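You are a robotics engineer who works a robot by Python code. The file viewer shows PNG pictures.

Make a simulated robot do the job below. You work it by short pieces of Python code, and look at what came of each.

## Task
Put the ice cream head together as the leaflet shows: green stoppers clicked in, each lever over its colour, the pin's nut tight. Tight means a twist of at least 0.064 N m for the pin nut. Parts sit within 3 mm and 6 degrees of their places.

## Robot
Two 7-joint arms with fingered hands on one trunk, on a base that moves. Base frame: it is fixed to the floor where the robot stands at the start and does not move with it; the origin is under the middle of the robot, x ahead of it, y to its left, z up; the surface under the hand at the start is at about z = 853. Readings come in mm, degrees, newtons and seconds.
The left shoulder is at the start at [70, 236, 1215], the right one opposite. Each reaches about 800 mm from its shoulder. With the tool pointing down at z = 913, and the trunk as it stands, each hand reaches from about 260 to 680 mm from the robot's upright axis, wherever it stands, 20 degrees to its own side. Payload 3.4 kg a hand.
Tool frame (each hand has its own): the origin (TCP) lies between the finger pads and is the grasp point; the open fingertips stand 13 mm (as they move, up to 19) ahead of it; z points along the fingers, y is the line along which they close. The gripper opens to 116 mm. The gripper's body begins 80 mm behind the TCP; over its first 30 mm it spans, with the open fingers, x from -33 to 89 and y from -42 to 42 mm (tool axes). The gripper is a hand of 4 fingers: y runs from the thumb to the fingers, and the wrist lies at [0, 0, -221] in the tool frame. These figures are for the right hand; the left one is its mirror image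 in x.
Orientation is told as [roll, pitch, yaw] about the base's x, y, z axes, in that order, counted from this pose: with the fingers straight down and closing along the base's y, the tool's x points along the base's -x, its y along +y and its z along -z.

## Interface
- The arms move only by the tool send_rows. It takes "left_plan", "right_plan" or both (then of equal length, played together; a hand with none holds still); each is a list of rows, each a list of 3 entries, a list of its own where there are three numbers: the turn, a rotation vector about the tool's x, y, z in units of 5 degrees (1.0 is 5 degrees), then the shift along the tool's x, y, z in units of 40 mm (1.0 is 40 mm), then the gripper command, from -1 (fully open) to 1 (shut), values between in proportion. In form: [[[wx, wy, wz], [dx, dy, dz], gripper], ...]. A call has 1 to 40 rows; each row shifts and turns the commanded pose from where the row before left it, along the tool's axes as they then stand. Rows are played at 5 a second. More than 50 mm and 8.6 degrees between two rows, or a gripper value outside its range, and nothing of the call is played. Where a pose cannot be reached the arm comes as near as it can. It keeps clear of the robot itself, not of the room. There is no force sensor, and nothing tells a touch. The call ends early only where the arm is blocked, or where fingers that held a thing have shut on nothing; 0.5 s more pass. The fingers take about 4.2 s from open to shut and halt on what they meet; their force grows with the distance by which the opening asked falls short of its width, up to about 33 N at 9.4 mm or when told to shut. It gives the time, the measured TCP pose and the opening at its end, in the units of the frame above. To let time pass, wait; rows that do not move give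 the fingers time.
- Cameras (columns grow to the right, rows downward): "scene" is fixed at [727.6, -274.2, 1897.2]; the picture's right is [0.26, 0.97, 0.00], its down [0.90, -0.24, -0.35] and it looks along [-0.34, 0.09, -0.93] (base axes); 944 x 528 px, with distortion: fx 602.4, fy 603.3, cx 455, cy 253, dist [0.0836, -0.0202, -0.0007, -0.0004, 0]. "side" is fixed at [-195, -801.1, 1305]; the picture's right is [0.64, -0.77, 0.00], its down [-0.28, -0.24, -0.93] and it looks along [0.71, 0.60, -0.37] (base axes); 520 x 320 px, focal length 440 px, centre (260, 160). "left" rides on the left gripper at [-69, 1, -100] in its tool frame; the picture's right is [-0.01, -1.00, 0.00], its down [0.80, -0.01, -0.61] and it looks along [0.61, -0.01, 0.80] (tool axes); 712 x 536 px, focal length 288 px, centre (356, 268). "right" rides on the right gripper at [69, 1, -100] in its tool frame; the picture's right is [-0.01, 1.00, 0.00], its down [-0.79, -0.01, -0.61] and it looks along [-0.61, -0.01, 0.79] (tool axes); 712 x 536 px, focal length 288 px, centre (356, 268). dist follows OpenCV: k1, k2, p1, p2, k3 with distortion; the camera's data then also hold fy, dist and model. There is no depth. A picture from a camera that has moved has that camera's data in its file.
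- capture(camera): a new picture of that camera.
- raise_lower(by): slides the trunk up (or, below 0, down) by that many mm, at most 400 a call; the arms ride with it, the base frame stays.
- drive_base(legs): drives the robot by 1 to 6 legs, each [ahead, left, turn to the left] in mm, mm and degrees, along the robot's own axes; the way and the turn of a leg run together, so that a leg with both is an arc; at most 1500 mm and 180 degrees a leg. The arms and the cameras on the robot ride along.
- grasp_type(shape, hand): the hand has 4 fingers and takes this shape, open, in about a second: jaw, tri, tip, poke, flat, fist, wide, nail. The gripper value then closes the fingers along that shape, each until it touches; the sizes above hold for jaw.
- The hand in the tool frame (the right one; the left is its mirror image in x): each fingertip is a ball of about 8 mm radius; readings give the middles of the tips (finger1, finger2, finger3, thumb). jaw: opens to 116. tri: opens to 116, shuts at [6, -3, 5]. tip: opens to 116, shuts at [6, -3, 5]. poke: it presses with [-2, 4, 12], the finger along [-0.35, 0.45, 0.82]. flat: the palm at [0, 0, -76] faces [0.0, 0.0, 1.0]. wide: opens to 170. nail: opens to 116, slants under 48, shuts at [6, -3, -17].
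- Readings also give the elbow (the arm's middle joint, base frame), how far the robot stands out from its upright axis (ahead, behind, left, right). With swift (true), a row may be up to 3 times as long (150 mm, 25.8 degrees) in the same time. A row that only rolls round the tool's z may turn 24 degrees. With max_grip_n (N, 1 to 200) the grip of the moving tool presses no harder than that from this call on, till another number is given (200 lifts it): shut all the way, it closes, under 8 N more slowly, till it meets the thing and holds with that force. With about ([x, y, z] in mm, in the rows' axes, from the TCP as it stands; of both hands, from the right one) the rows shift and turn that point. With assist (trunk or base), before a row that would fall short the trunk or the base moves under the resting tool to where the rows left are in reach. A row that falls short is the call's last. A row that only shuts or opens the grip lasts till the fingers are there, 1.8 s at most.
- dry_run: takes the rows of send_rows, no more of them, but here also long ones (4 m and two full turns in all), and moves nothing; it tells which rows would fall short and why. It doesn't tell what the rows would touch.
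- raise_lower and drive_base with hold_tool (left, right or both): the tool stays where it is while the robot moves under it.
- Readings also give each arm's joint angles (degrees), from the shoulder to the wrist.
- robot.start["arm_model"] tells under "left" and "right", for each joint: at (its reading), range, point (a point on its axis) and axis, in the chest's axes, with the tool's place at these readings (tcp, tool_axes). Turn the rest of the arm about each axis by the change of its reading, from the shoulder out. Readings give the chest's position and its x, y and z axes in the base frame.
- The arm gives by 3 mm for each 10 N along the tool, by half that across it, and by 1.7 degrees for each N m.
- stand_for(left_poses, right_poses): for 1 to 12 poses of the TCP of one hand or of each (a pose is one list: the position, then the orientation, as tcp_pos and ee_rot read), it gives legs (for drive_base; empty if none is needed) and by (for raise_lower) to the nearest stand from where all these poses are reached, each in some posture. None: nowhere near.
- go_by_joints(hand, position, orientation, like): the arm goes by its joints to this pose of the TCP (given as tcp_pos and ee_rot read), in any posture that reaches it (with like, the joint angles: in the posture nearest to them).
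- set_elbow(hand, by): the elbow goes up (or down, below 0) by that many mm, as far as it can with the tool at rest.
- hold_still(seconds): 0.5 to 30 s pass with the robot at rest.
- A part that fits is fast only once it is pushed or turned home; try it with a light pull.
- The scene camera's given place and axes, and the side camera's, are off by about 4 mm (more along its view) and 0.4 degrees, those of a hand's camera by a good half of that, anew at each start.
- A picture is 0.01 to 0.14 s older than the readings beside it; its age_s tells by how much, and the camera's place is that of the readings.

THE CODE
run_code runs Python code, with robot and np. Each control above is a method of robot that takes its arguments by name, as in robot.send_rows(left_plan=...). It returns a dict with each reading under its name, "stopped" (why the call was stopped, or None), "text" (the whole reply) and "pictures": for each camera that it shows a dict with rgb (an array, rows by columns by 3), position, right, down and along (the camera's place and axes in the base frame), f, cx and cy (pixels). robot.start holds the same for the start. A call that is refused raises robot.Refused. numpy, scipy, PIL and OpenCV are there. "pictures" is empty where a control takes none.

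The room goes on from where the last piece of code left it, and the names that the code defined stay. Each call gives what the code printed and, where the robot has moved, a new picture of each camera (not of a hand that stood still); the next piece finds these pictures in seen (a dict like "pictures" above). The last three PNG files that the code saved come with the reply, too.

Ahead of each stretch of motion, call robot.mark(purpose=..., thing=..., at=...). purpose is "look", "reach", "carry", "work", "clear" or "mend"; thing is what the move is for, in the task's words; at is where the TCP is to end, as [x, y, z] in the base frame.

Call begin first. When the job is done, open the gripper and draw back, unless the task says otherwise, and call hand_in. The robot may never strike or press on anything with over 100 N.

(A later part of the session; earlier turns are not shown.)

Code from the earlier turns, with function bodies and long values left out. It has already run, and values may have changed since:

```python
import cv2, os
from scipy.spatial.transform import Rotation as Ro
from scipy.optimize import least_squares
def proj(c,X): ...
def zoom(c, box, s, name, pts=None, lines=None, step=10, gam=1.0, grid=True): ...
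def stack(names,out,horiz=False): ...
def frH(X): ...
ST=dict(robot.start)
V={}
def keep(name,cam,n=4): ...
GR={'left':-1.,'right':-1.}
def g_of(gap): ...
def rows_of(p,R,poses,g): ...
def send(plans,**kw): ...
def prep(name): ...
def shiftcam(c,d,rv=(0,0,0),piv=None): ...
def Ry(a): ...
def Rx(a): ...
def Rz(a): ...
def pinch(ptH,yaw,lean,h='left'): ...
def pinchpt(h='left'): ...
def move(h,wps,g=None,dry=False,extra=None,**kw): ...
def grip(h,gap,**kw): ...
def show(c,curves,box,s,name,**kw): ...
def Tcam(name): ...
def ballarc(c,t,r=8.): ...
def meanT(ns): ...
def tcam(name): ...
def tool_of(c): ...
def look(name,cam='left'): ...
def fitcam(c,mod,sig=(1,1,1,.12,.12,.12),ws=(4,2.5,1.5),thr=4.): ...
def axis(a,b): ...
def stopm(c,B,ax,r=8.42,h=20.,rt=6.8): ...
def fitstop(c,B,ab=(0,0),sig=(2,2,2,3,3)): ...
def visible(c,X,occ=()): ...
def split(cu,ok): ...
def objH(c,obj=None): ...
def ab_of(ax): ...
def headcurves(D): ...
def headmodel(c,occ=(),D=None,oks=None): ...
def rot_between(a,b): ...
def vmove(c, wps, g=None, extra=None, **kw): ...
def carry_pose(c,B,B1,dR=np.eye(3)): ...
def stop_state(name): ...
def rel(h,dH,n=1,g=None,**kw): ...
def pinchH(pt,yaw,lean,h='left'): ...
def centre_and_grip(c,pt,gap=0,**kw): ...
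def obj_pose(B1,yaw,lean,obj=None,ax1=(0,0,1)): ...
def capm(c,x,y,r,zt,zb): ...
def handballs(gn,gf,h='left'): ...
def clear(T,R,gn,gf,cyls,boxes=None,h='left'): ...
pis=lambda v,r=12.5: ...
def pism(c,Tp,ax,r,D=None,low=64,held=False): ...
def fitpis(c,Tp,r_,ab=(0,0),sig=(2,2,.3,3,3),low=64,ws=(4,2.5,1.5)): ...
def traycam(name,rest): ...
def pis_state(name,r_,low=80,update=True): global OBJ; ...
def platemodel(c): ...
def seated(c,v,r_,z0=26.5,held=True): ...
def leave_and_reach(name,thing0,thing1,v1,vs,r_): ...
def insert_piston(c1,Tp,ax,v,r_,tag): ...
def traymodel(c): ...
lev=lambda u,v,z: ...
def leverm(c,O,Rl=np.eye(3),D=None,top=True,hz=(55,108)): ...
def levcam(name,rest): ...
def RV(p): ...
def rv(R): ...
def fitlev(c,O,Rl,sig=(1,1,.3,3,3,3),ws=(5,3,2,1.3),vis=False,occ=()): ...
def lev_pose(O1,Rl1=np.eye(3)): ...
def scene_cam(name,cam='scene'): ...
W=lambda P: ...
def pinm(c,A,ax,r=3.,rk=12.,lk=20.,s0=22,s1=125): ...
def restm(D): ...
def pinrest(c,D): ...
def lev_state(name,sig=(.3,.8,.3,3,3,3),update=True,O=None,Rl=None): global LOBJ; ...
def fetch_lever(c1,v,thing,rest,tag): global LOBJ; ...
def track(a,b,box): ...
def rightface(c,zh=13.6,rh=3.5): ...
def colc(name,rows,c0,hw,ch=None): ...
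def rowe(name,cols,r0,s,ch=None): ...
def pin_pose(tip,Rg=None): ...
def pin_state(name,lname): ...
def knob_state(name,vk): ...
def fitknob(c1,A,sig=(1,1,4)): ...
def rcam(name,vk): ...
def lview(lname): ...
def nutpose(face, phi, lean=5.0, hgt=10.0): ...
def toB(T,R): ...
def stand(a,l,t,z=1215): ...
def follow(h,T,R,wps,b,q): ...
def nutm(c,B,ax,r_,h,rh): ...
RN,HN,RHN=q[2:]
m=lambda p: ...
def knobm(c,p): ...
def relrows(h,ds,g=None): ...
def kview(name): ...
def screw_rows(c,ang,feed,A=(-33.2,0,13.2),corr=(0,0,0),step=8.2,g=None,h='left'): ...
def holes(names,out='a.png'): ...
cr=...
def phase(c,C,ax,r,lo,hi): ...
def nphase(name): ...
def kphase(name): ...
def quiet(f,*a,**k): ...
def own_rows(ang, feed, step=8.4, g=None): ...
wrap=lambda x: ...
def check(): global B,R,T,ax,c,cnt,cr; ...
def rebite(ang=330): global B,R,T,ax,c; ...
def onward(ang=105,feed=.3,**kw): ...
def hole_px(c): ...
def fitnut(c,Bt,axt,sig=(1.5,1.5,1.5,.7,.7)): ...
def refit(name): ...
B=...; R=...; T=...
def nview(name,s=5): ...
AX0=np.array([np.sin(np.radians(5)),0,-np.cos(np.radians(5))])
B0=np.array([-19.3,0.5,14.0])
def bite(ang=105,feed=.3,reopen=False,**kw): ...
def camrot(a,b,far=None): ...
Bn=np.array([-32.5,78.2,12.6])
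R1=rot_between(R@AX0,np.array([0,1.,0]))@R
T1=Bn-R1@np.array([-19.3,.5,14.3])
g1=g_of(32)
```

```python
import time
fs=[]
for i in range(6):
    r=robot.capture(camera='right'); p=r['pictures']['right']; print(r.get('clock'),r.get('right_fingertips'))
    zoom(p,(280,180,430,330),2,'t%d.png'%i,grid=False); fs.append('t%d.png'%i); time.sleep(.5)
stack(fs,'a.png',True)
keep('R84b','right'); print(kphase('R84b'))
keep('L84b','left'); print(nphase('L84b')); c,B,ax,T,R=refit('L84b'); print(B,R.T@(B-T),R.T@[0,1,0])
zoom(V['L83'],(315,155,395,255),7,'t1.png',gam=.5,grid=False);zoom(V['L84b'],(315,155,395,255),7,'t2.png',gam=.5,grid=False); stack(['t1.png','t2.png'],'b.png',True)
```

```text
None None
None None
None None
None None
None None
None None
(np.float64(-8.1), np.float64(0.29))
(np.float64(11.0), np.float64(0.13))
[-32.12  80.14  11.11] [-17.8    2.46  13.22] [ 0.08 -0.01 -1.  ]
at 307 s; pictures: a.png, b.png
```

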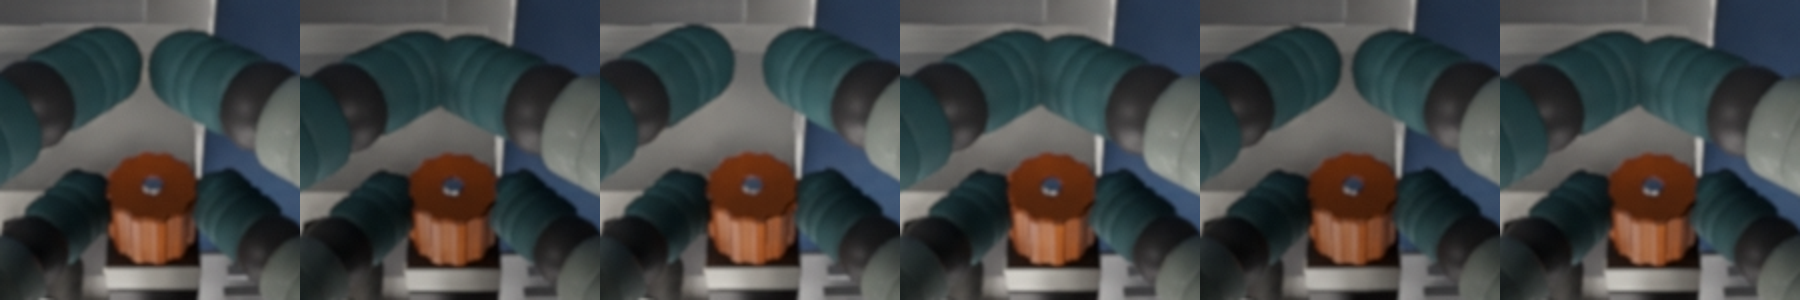

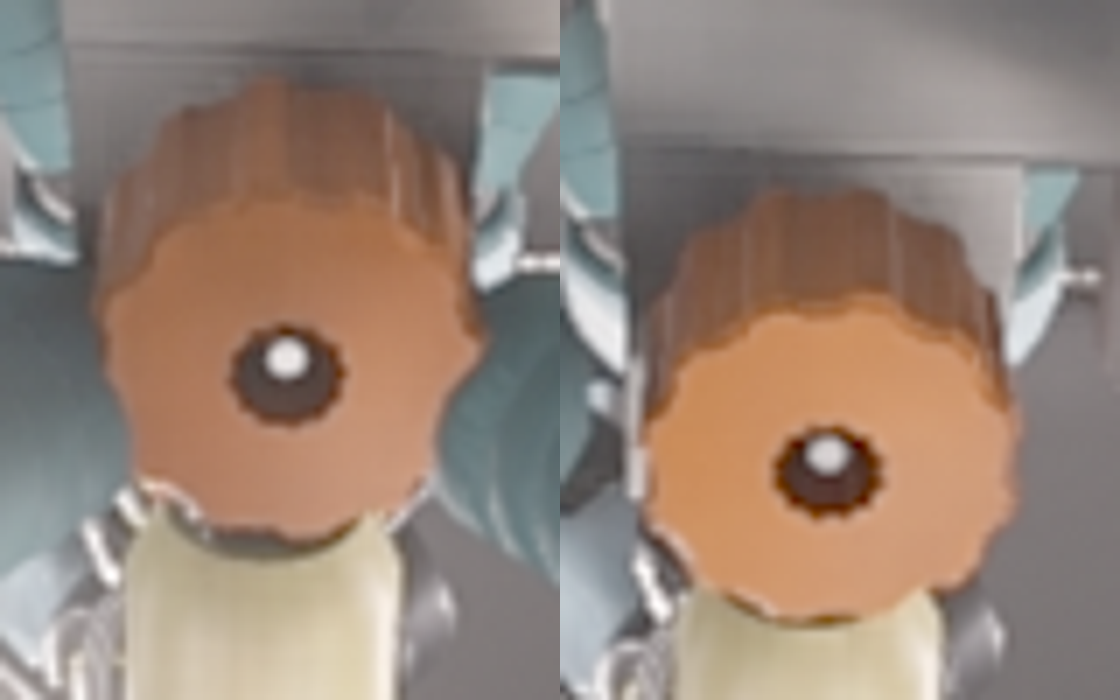

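```python
dt=np.array([-17.7,2.65,13.4])-np.array([-19.1,0.5,14.0]); dt[2]=0.
robot.mark(purpose='work',thing="the pin's nut (firm bite for the last twist)",at=frH(T+R@dt).round(0).tolist())
gk=g_of(12.2)
send({'left':[[[0,0,0],(dt/40).tolist(),GR['left']],[[0,0,0],[0,0,0],gk]],'right':[[[0,0,0],[0,0,0],gk]]},max_grip_n=28)
a,b=check()
def series(n=4):
    fs=[];gs=[]
    for i in range(n):
        p=robot.capture(camera='right')['pictures']['right']; zoom(p,(280,180,430,330),2,'t%d.png'%i,grid=False); fs.append('t%d.png'%i)
        p=robot.capture(camera='left')['pictures']['left']; zoom(p,(280,160,430,310),2,'u%d.png'%i,grid=False,gam=.6); gs.append('u%d.png'%i); time.sleep(.2)
    stack(fs,'t.png',True); stack(gs,'u.png',True); stack(['t.png','u.png'],'c.png')
series()
```

```text
left t 308.7 H [-31.86  94.66  29.81] rpyH [ 167.9   84.9 -101.6] gap 15.1 tips [[-18.5, 16.5, 3.8], [17.9, 6.1, 0.6], [19.1, -5.9, 1.5], [-18.8, -13.9, 3.8]] q [64.4, 111.2, -121.0, 119.3, 23.6, 64.6, -64.6] chest [-0.9, -59.0, 1215.2]
right t 308.7 H [ -31.   -108.31   14.61] rpyH [ -0.2 -13.2  90.1] gap 13.2 tips [[19.4, 15.4, 4.5], [-19.4, 15.6, 6.1], [-18.7, -15.8, 6.2], [18.5, -15.3, 5.0]] q [74.6, -2.7, -72.8, 75.0, -99.7, 94.1, 39.6] chest [-0.9, -59.0, 1215.2]
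  fit n 75 med|r| 0.19 px sd [0.28 0.35 0.18 0.08 0.06 0.08]
  cam shift [-0.33  0.14  1.17  0.01  0.05 -0.05]
  tool [ -33.08 -109.73   14.3 ] [ -0.19 -13.17  90.08]
  knob u,v [-33.19 -78.28]
85 nut [-33.12  80.03  11.86] [-0.001, 1.0, -0.004] in tool [-18.51   0.96  12.74] phase nut (np.float64(7.4), np.float64(0.1)) knob (np.float64(-6.0), np.float64(0.32)) None
at 309 s; pictures: scene, left, side, a.png, b.png, c.png
```

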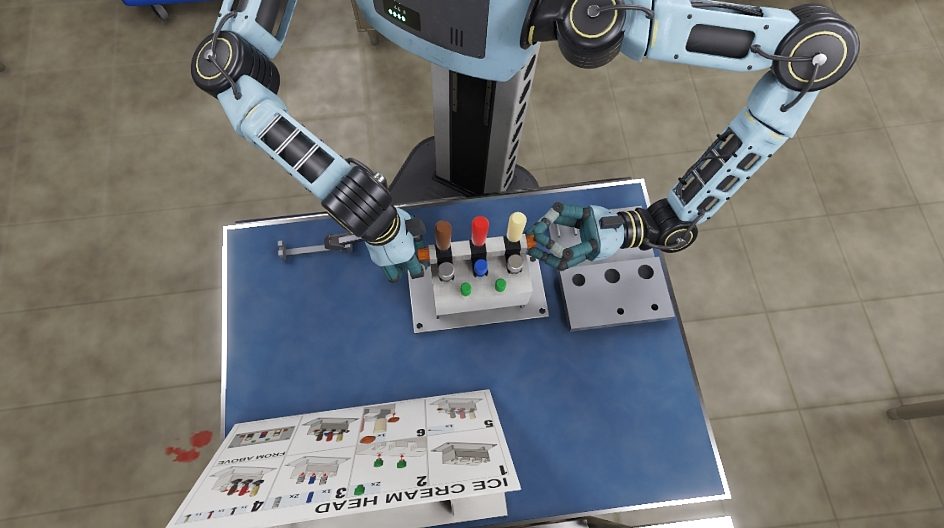

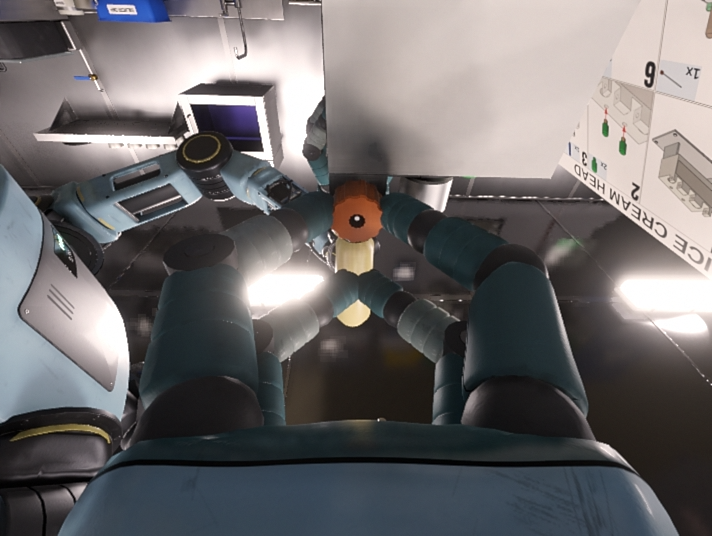

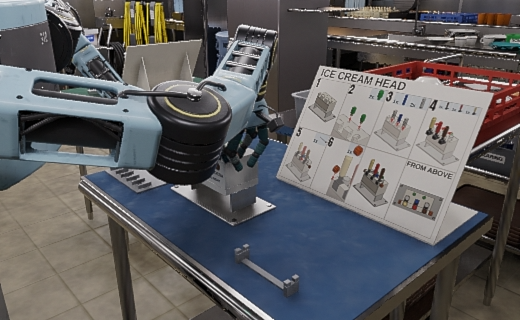

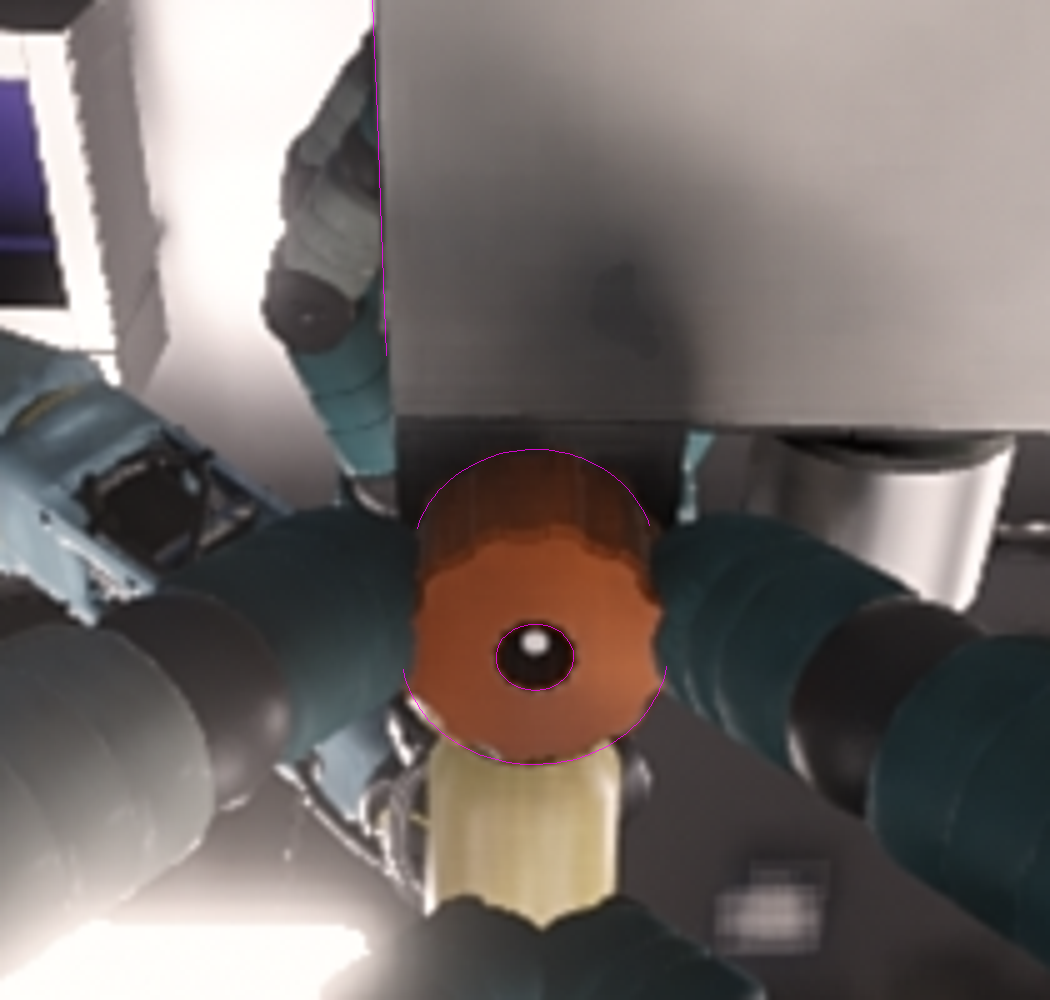

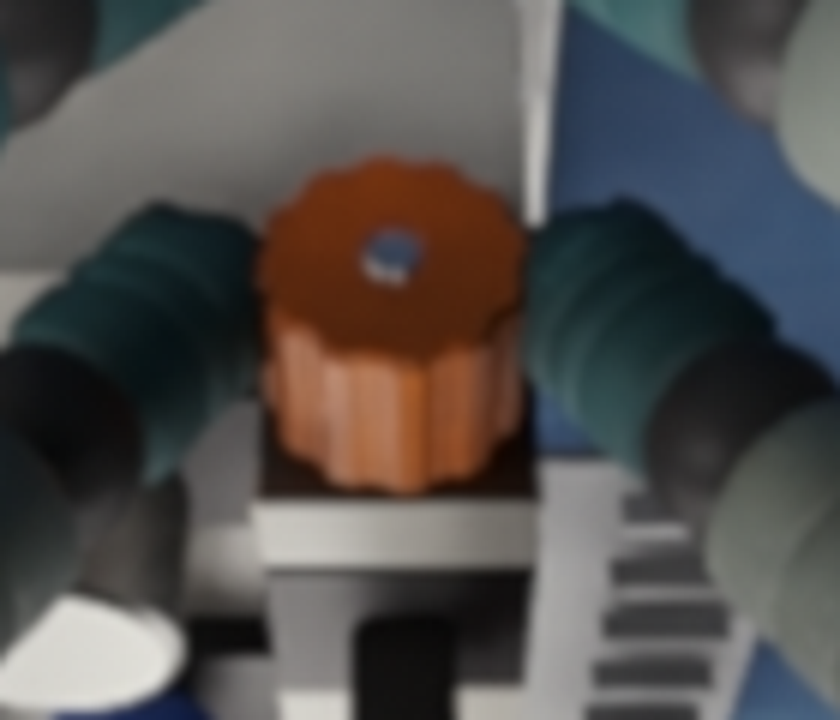

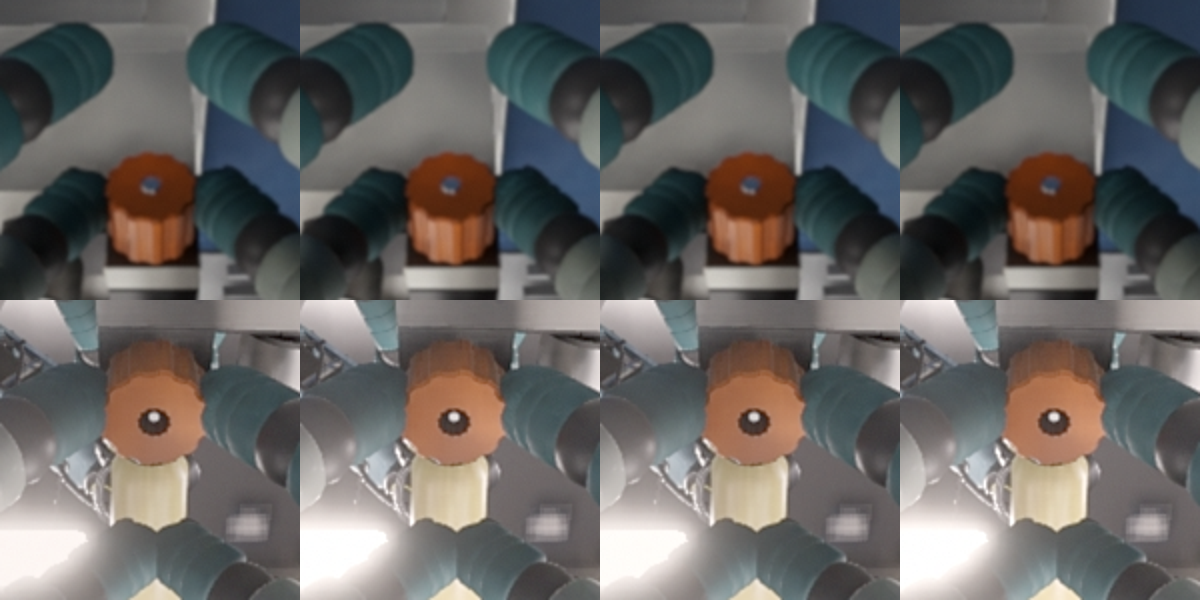

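```python
Bn=B.copy(); rows,pe=screw_rows(c,20,0.,A=(B[0],0,B[2]),step=5.1)
g8=g_of(7)
robot.mark(purpose='work',thing="the pin's nut (last twist, knob held)",at=frH(pe[0]).round(0).tolist())
send({'right':[[[0,0,0],[0,0,0],g8]]})
keep('R85b','right'); print(kphase('R85b'))
send({'left':rows})
a,b=check()
for ref in ['R85','R85b']: print(camrot(ref,'R86')[0].round(3).tolist())
series()
```

```text
right t 309.7 H [ -31.03 -108.11   14.41] rpyH [ -0.2 -13.2  90.1] gap 12.1 tips [[18.8, 9.0, 2.3], [-19.6, 16.1, 4.9], [-19.3, -15.1, 5.1], [19.1, -11.0, 2.8]] q [74.6, -2.7, -72.8, 75.0, -99.7, 94.1, 39.6] chest [-0.8, -58.8, 1215.2]
(np.float64(-4.8), np.float64(0.28))
left t 311.1 H [-36.85  94.27  29.71] rpyH [-104.8   70.5  -14.9] gap 14.2 tips [[-18.3, 16.4, 3.8], [18.5, 6.9, 1.0], [19.3, -8.0, 1.7], [-18.8, -15.9, 3.8]] q [67.5, 111.7, -123.4, 119.1, 20.8, 64.9, -82.6] chest [-0.7, -58.9, 1215.2]
  fit n 67 med|r| 0.17 px sd [0.29 0.35 0.2  0.09 0.06 0.09]
  cam shift [ 0.01 -0.69  1.74 -0.02 -0.04 -0.04]
  tool [ -32.78 -109.82   13.91] [ -0.31 -13.13  90.18]
  knob u,v [-34.2  -78.05]
86 nut [-33.42  78.14  12.41] [0.009, 1.0, -0.0] in tool [-18.17   0.98  13.65] phase nut (np.float64(4.6), np.float64(0.44)) knob (np.float64(13.1), np.float64(0.19)) None
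[0.045, 0.275, -0.511, -0.078, -0.159, -0.017]
[-0.17, -0.146, -0.509, 0.01, -0.194, -0.032]
at 314 s; pictures: scene, right, left, side, a.png, b.png, c.png
```

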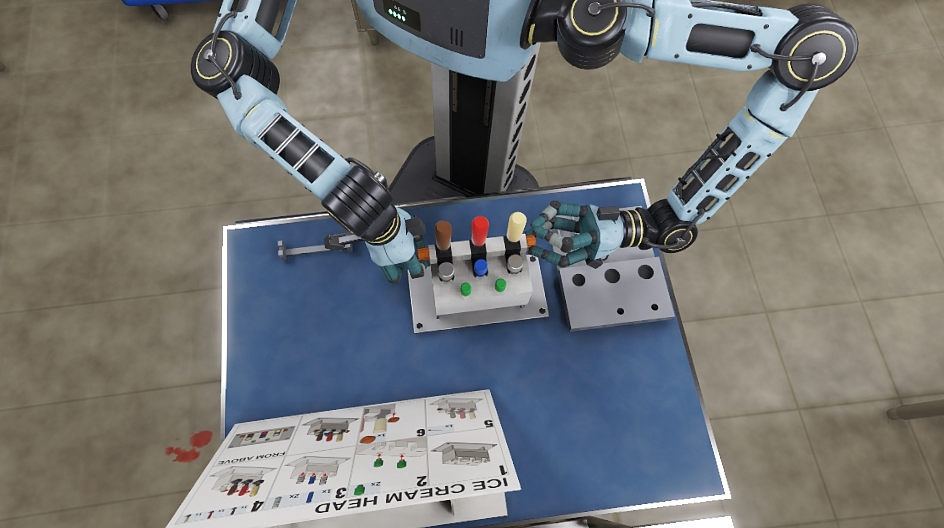

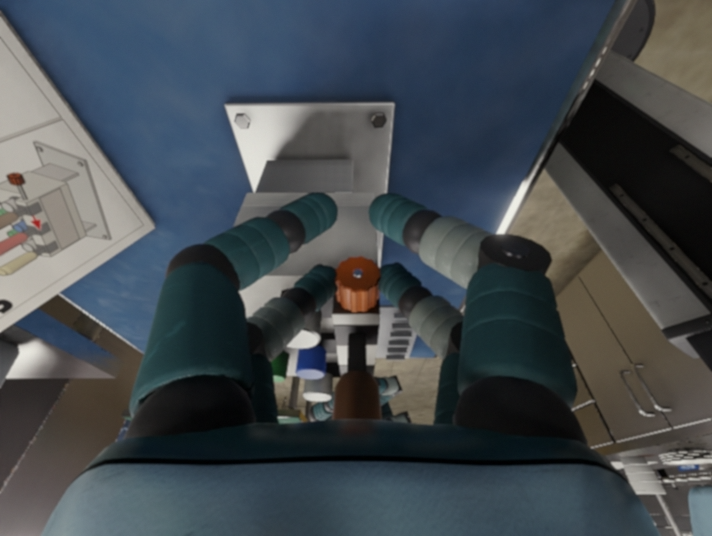

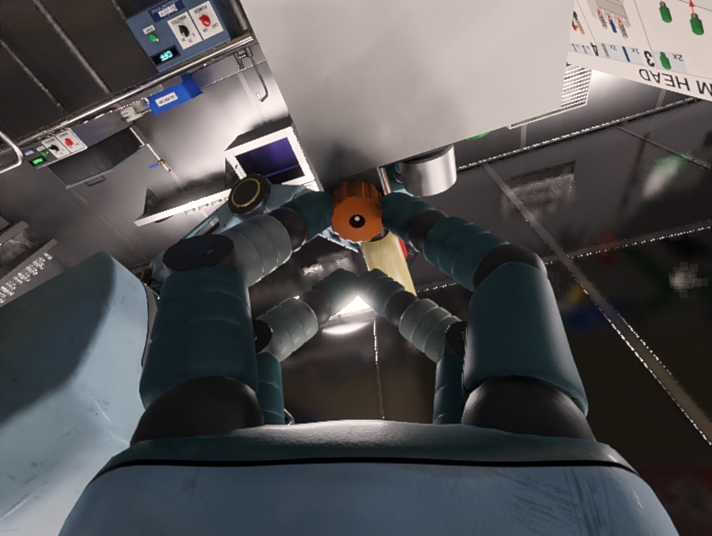

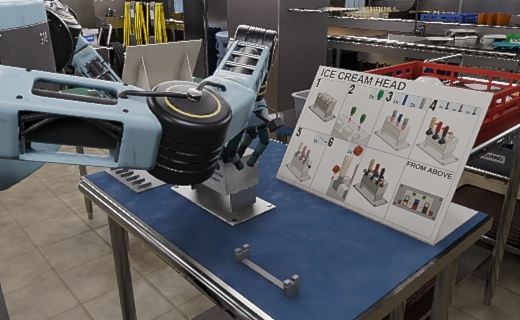

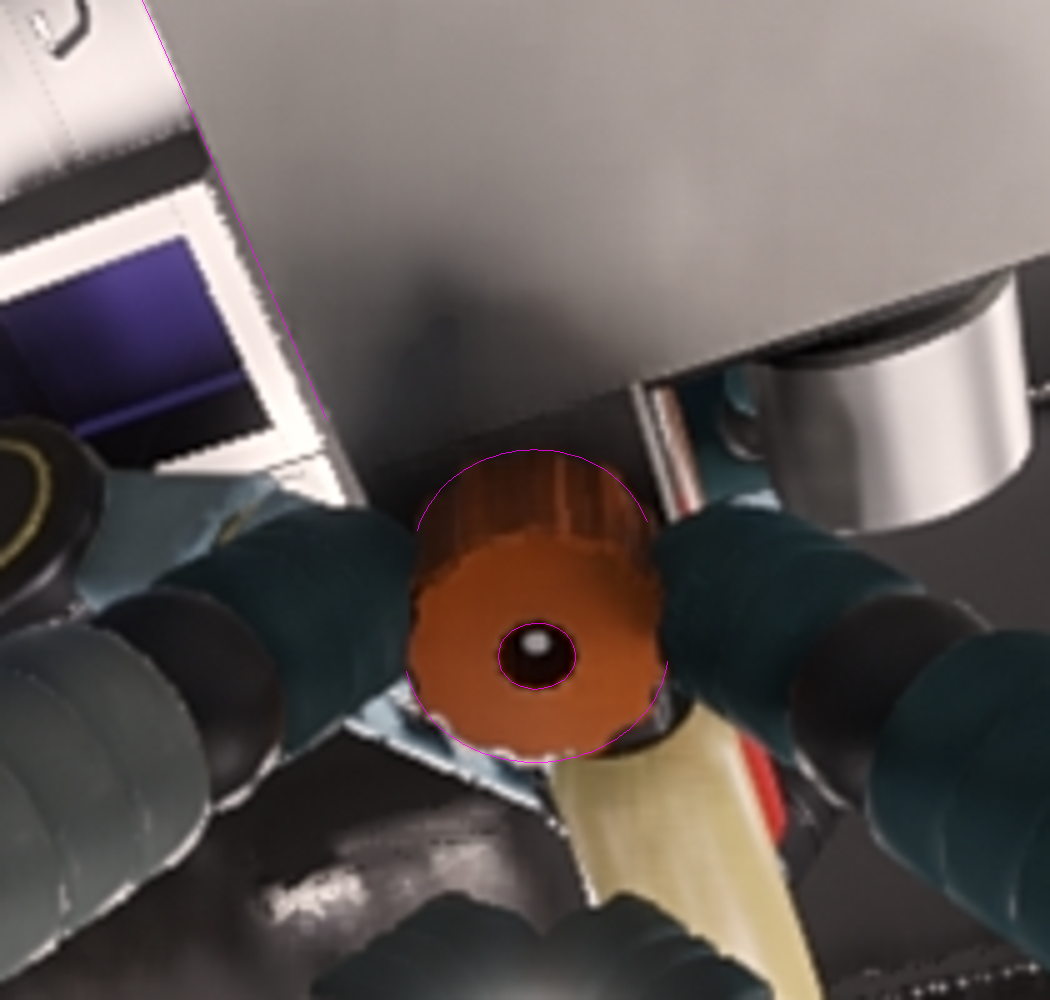

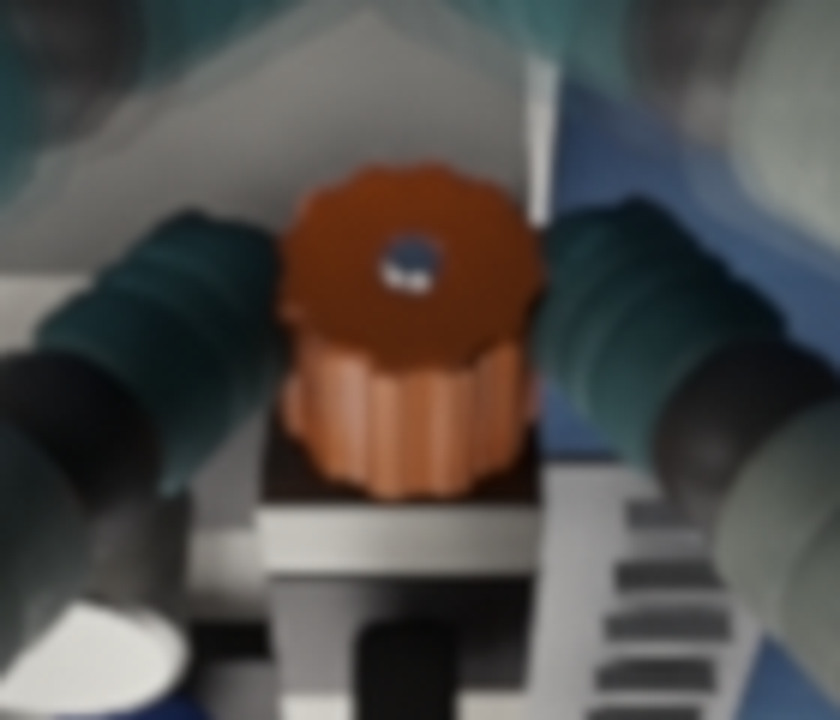

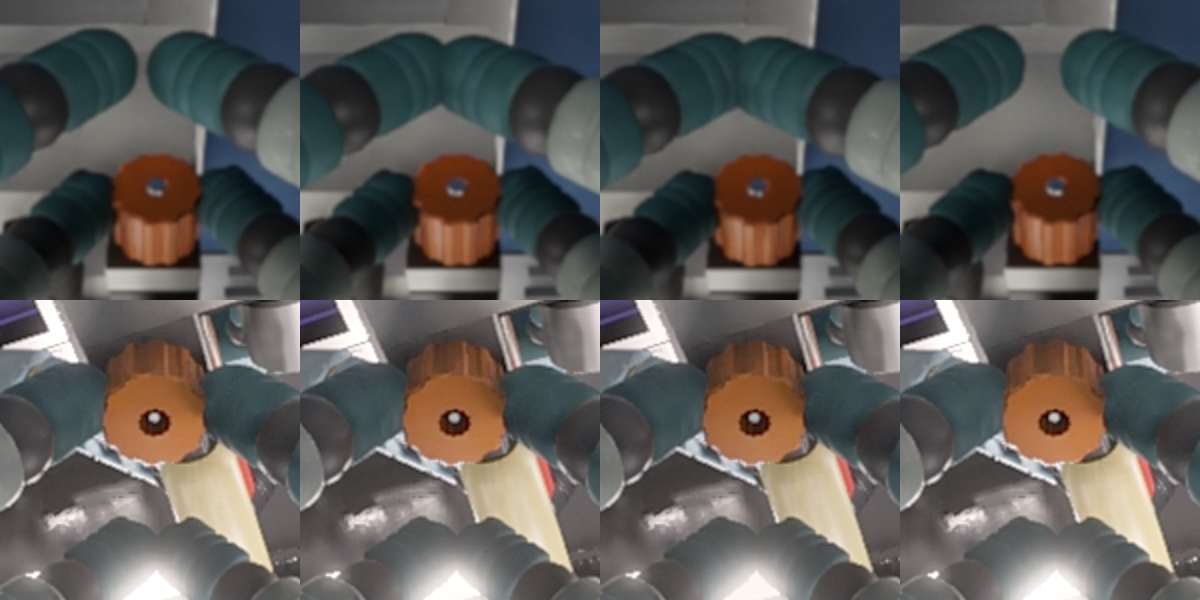

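```python
rows,pe=screw_rows(c,18,0.,A=(B[0],0,B[2]),step=4.6)
robot.mark(purpose='work',thing="the pin's nut (last twist, knob held)",at=frH(pe[0]).round(0).tolist())
r=send({'left':rows})
a,b=check()
for ref in ['R85','R85b','R84b']: print(camrot(ref,'R87')[0].round(3).tolist())
fs=[]
for nm in ['L85','L86','L87']:
    zoom(V[nm],(315,170,395,255),6,'t'+nm+'.png',gam=.5,grid=False); fs.append('t'+nm+'.png')
stack(fs,'c.png',True)
```

```text
left t 315.0 H [-42.07  94.06  26.01] rpyH [-96.9  53.   -8. ] gap 14.3 tips [[-18.3, 16.4, 3.8], [18.5, 6.9, 1.0], [19.3, -8.0, 1.7], [-18.8, -15.9, 3.8]] q [70.3, 112.2, -125.4, 118.9, 17.8, 64.6, -98.4] chest [-2.8, -58.9, 1215.3]
  fit n 67 med|r| 0.21 px sd [0.3  0.36 0.2  0.09 0.06 0.09]
  cam shift [-0.23 -0.84  0.25 -0.07  0.02 -0.03]
  tool [ -33.08 -109.64   16.32] [ -0.36 -13.45  90.21]
  knob u,v [-34.09 -78.27]
87 nut [-33.66  79.46  11.68] [0.004, 1.0, -0.002] in tool [-17.83   0.61  13.51] phase nut (np.float64(2.3), np.float64(0.44)) knob (np.float64(-7.0), np.float64(0.23)) None
[-0.251, -0.383, 1.95, 0.25, -0.179, 0.04]
[-0.289, -0.629, 2.246, 0.295, -0.174, 0.024]
[-0.436, -0.754, 2.677, 0.332, -0.168, 0.041]
at 316 s; pictures: scene, left, side, a.png, b.png, c.png
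```

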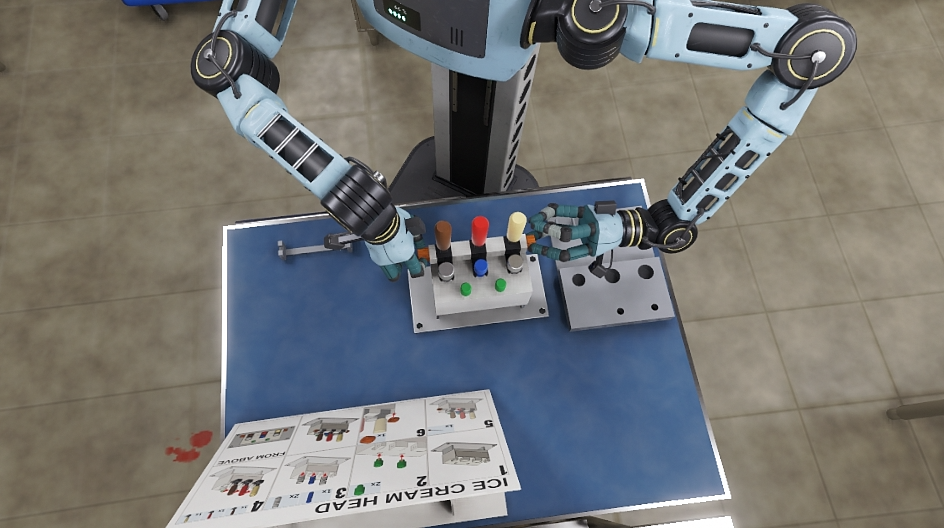

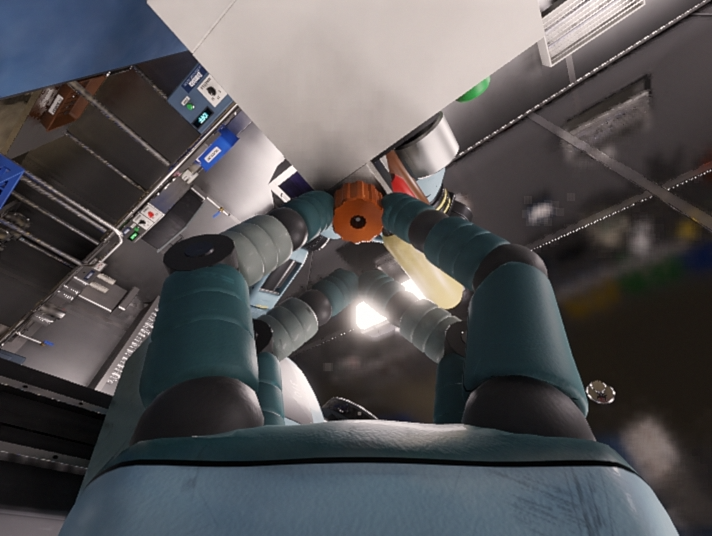

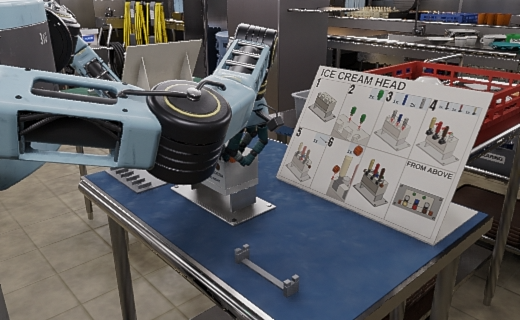

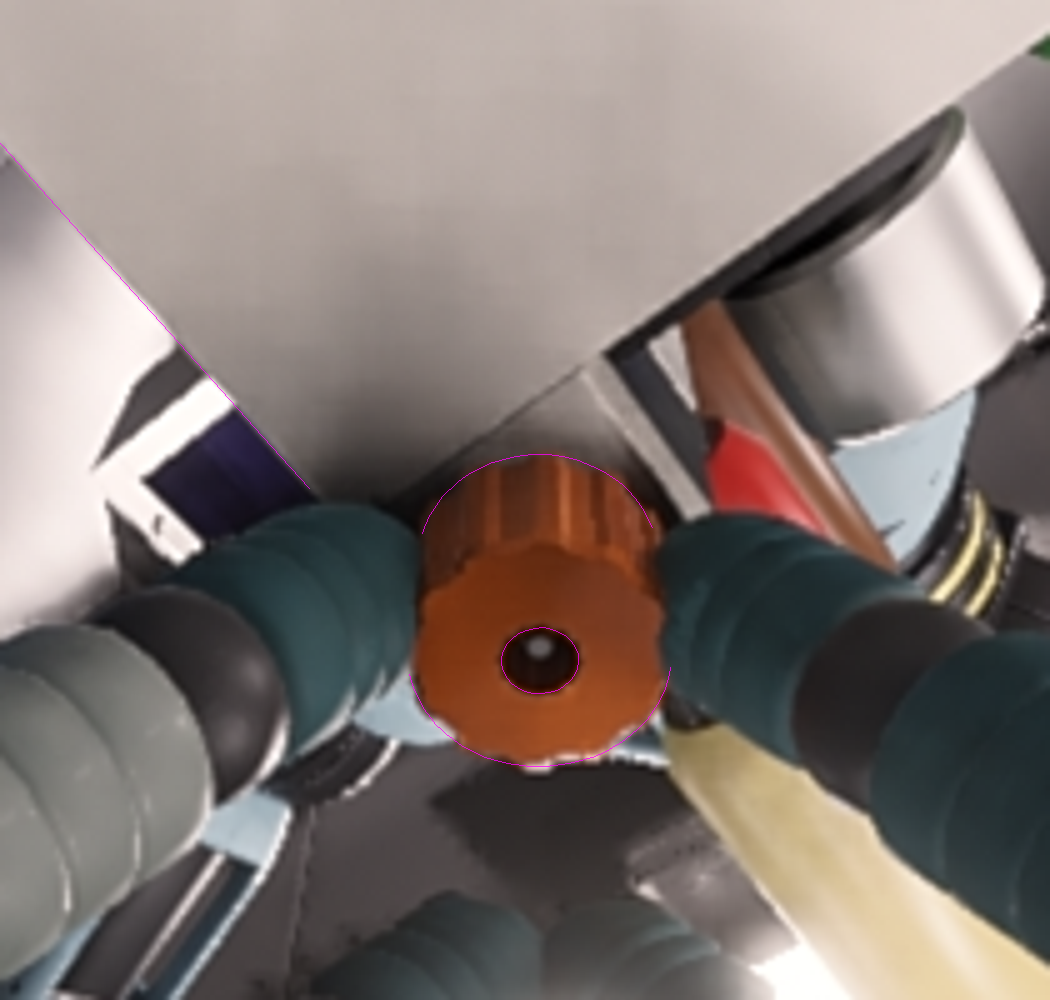

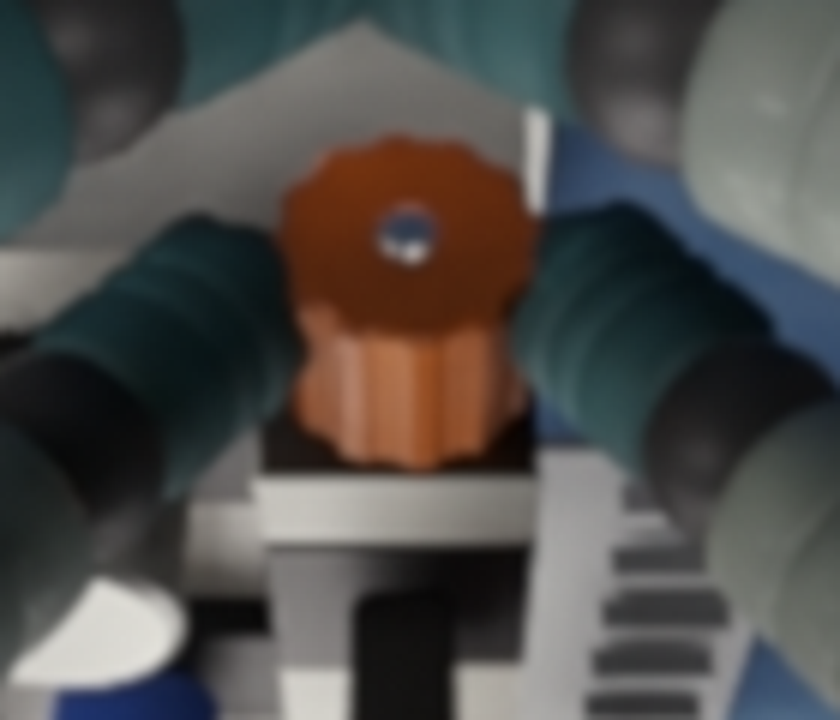

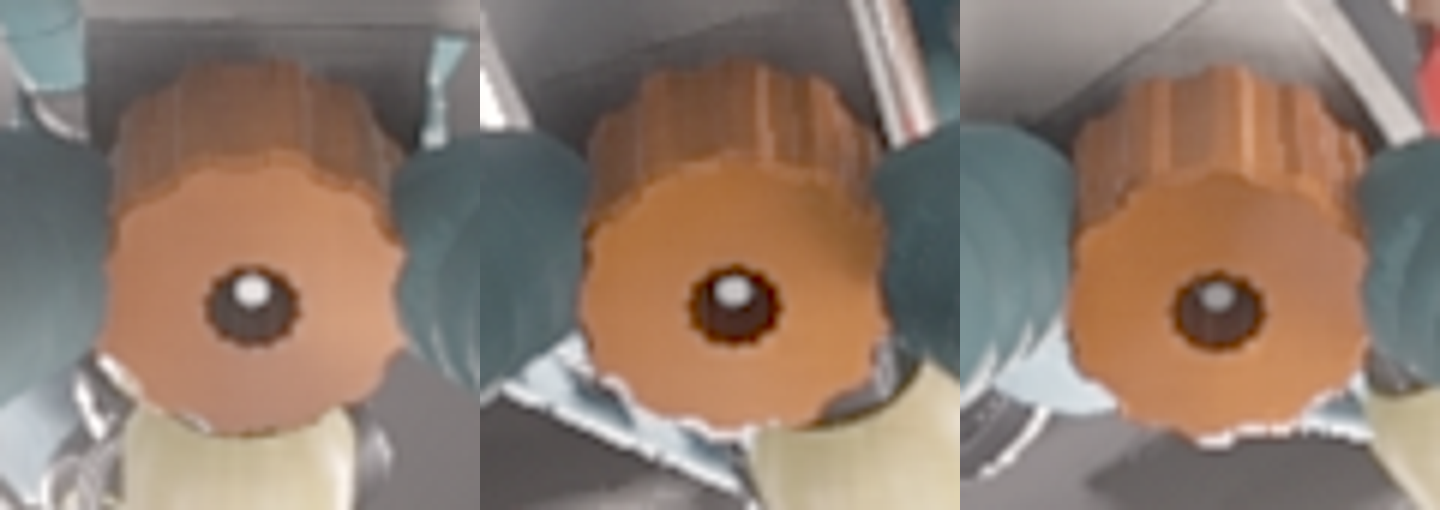

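```python
keep('L87b','left'); keep('R87b','right')
robot.mark(purpose='clear',thing="the pin's nut",at=list(ST['left_tcp_pos']))
grip('left',38)
keep('L88','left'); keep('R88','right')
def camrotL(a,b):
    A=cv2.cvtColor(V[a]['rgb'],cv2.COLOR_RGB2GRAY); Bm=cv2.cvtColor(V[b]['rgb'],cv2.COLOR_RGB2GRAY)
    ca=prep(a); m=np.zeros(A.shape,np.uint8); m[60:330,5:140]=255; m[100:225,140:215]=255; m[5:420,600:707]=255; m[80:230,520:600]=255; m[5:80,555:600]=255
    pts=cv2.goodFeaturesToTrack(A,400,.005,6,mask=m)
    p2,st,er=cv2.calcOpticalFlowPyrLK(A,Bm,pts,None,winSize=(17,17),maxLevel=1,criteria=(3,50,.001))
    p1=pts[:,0]+.5; p2=p2[:,0]+.5
    d=((p1[:,0]-ca['cx'])/ca['f'])[:,None]*ca['right']+((p1[:,1]-ca['cy'])/ca['f'])[:,None]*ca['down']+ca['along']
    X=ca['position']+d/np.linalg.norm(d,axis=1)[:,None]*2500; k=st[:,0]>0; X=X[k]; dp=(p2-p1)[k]; q0=proj(ca,X)
    s=least_squares(lambda p:(proj(shiftcam(ca,[0,0,0],p),X)-q0-dp).ravel(),np.zeros(3),loss='soft_l1',f_scale=.1)
    return s.x.round(3).tolist(),k.sum(),np.median(abs(s.fun)).round(2)
for a_ in ['L87','L87b']: print('left',a_,camrotL('L88',a_))
for a_ in ['R83','R86','R87','R87b','R85b']: print('right',a_,camrot('R88',a_)[0].round(3).tolist(),kphase(a_))
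print(kphase('R88'),nphase('L87b'),nphase('L88'))
c,B,ax,T,R=refit('L88'); print(B,R.T@(B-T))
```

```text
left t 319.7 H [-44.07  94.7   26.21] rpyH [-96.8  53.   -7.8] gap 38.0 tips [[-19.1, 26.6, 5.0], [19.0, 26.1, 5.4], [19.0, -27.8, 5.3], [-19.0, -26.7, 5.2]] q [70.3, 112.2, -125.3, 118.8, 17.7, 64.6, -98.4] chest [-2.3, -58.6, 1216.2]
left L87 ([-0.049, 0.057, -0.021], np.int64(349), np.float64(0.22))
left L87b ([-0.053, 0.057, -0.002], np.int64(349), np.float64(0.21))
right R83 [-0.817, 0.577, -3.465, -0.299, -0.163, -0.137] (np.float64(12.6), np.float64(0.16))
right R86 [0.503, 0.689, -3.645, -0.374, -0.076, -0.116] (np.float64(13.1), np.float64(0.19))
right R87 [0.264, 0.266, -1.012, -0.076, -0.074, -0.077] (np.float64(-7.0), np.float64(0.23))
right R87b [0.268, 0.195, -0.3, -0.044, -0.064, -0.042] (np.float64(-6.7), np.float64(0.21))
right R85b [0.546, 0.805, -3.18, -0.373, 0.1, -0.088] (np.float64(-4.8), np.float64(0.28))
(np.float64(-3.5), np.float64(0.16)) (np.float64(3.2), np.float64(0.43)) (np.float64(0.5), np.float64(0.35))
[-33.5   79.89  13.31] [-16.44  -0.6   14.4 ]
at 320 s; pictures: scene, left, side
```

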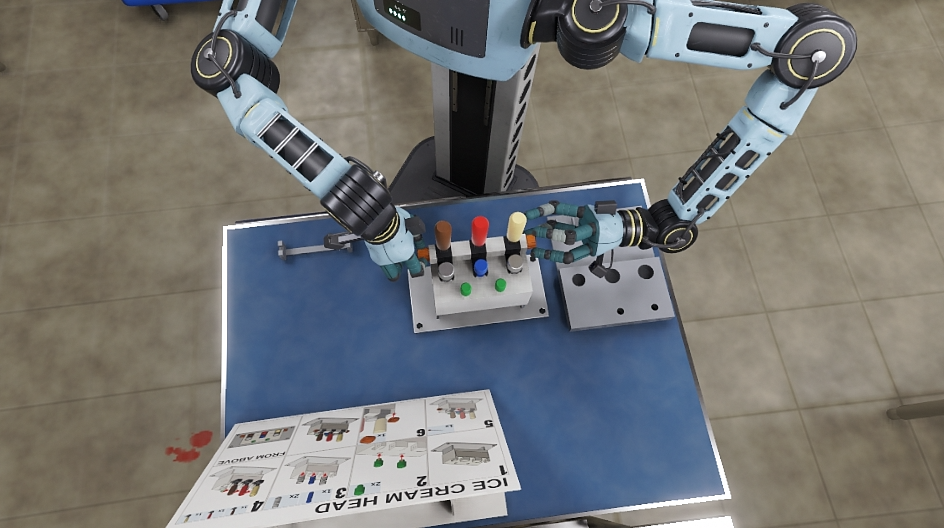

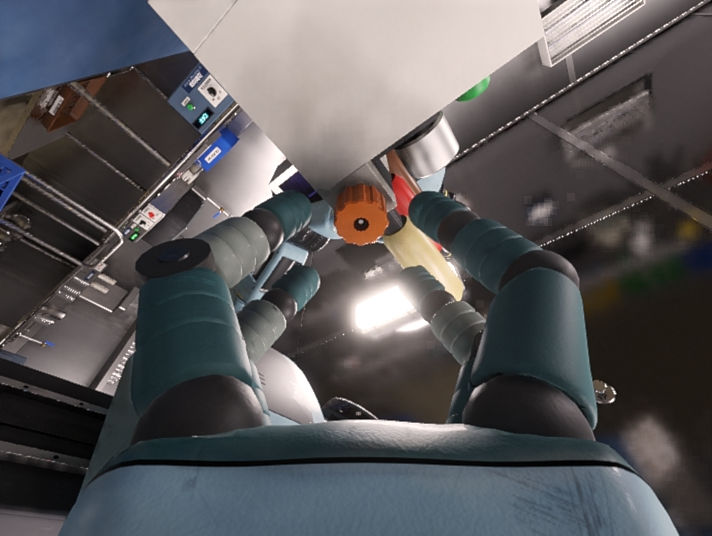

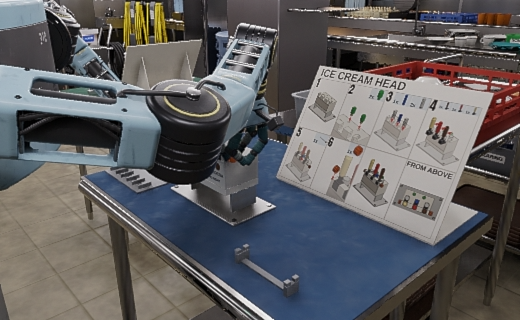

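```python
dt=R.T@(np.array([-33.,79.5,12.6])-T)-np.array([-19.1,0.5,13.6]); print(dt)
g1=g_of(30)
robot.mark(purpose='work',thing="the pin's nut and knob (firm hold to be sure of the twist)",at=frH(T+R@dt).round(0).tolist())
send({'left':[[[0,0,0],(dt/80).tolist(),GR['left']]]*2,'right':[[[0,0,0],[0,0,0],g1]]*3+relrows('right',[[0,0,-1.8]],g1)})
cnt=89; a,b=check()
Tr,Rr=tool_of(cr); print('knob centre in right tool',Rr.T@(np.array([-33,-87.3,13.1])-Tr),ST['right_fingertips'])
```

```text
[ 1.76 -1.07  1.12]
left t 321.4 H [-42.59  94.19  28.21] rpyH [-96.8  53.   -7.8] gap 38.0 tips [[-19.1, 26.6, 5.0], [19.0, 26.1, 5.4], [19.0, -27.8, 5.3], [-19.0, -26.7, 5.2]] q [70.2, 112.6, -124.8, 119.4, 17.6, 64.3, -98.0] chest [-0.7, -59.1, 1214.9]
right t 321.4 H [ -32.6  -107.72   11.51] rpyH [ -0.2 -13.2  90.2] gap 30.2 tips [[19.5, 24.2, 4.8], [-18.8, 22.8, 4.8], [-18.5, -23.8, 4.8], [18.7, -24.7, 4.7]] q [74.4, -2.7, -73.0, 74.9, -99.9, 93.8, 39.4] chest [-0.7, -59.1, 1214.9]
  fit n 83 med|r| 0.21 px sd [0.27 0.34 0.19 0.09 0.06 0.08]
  cam shift [-0.58 -0.01 -0.21 -0.01 -0.02  0.  ]
  tool [ -32.33 -109.55   11.58] [ -0.13 -13.08  90.11]
  knob u,v [-33.26 -78.15]
89 nut [-32.7   79.91  11.52] [0.006, 1.0, -0.002] in tool [-19.41   1.65  12.68] phase nut (np.float64(-0.4), np.float64(0.32)) knob (np.float64(-1.6), np.float64(0.29)) None
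knob centre in right tool [-22.02   0.64   3.55] [[19.5, 24.2, 4.8], [-18.8, 22.8, 4.8], [-18.5, -23.8, 4.8], [18.7, -24.7, 4.7]]
at 321 s; pictures: scene, right, side, a.png, b.png
```

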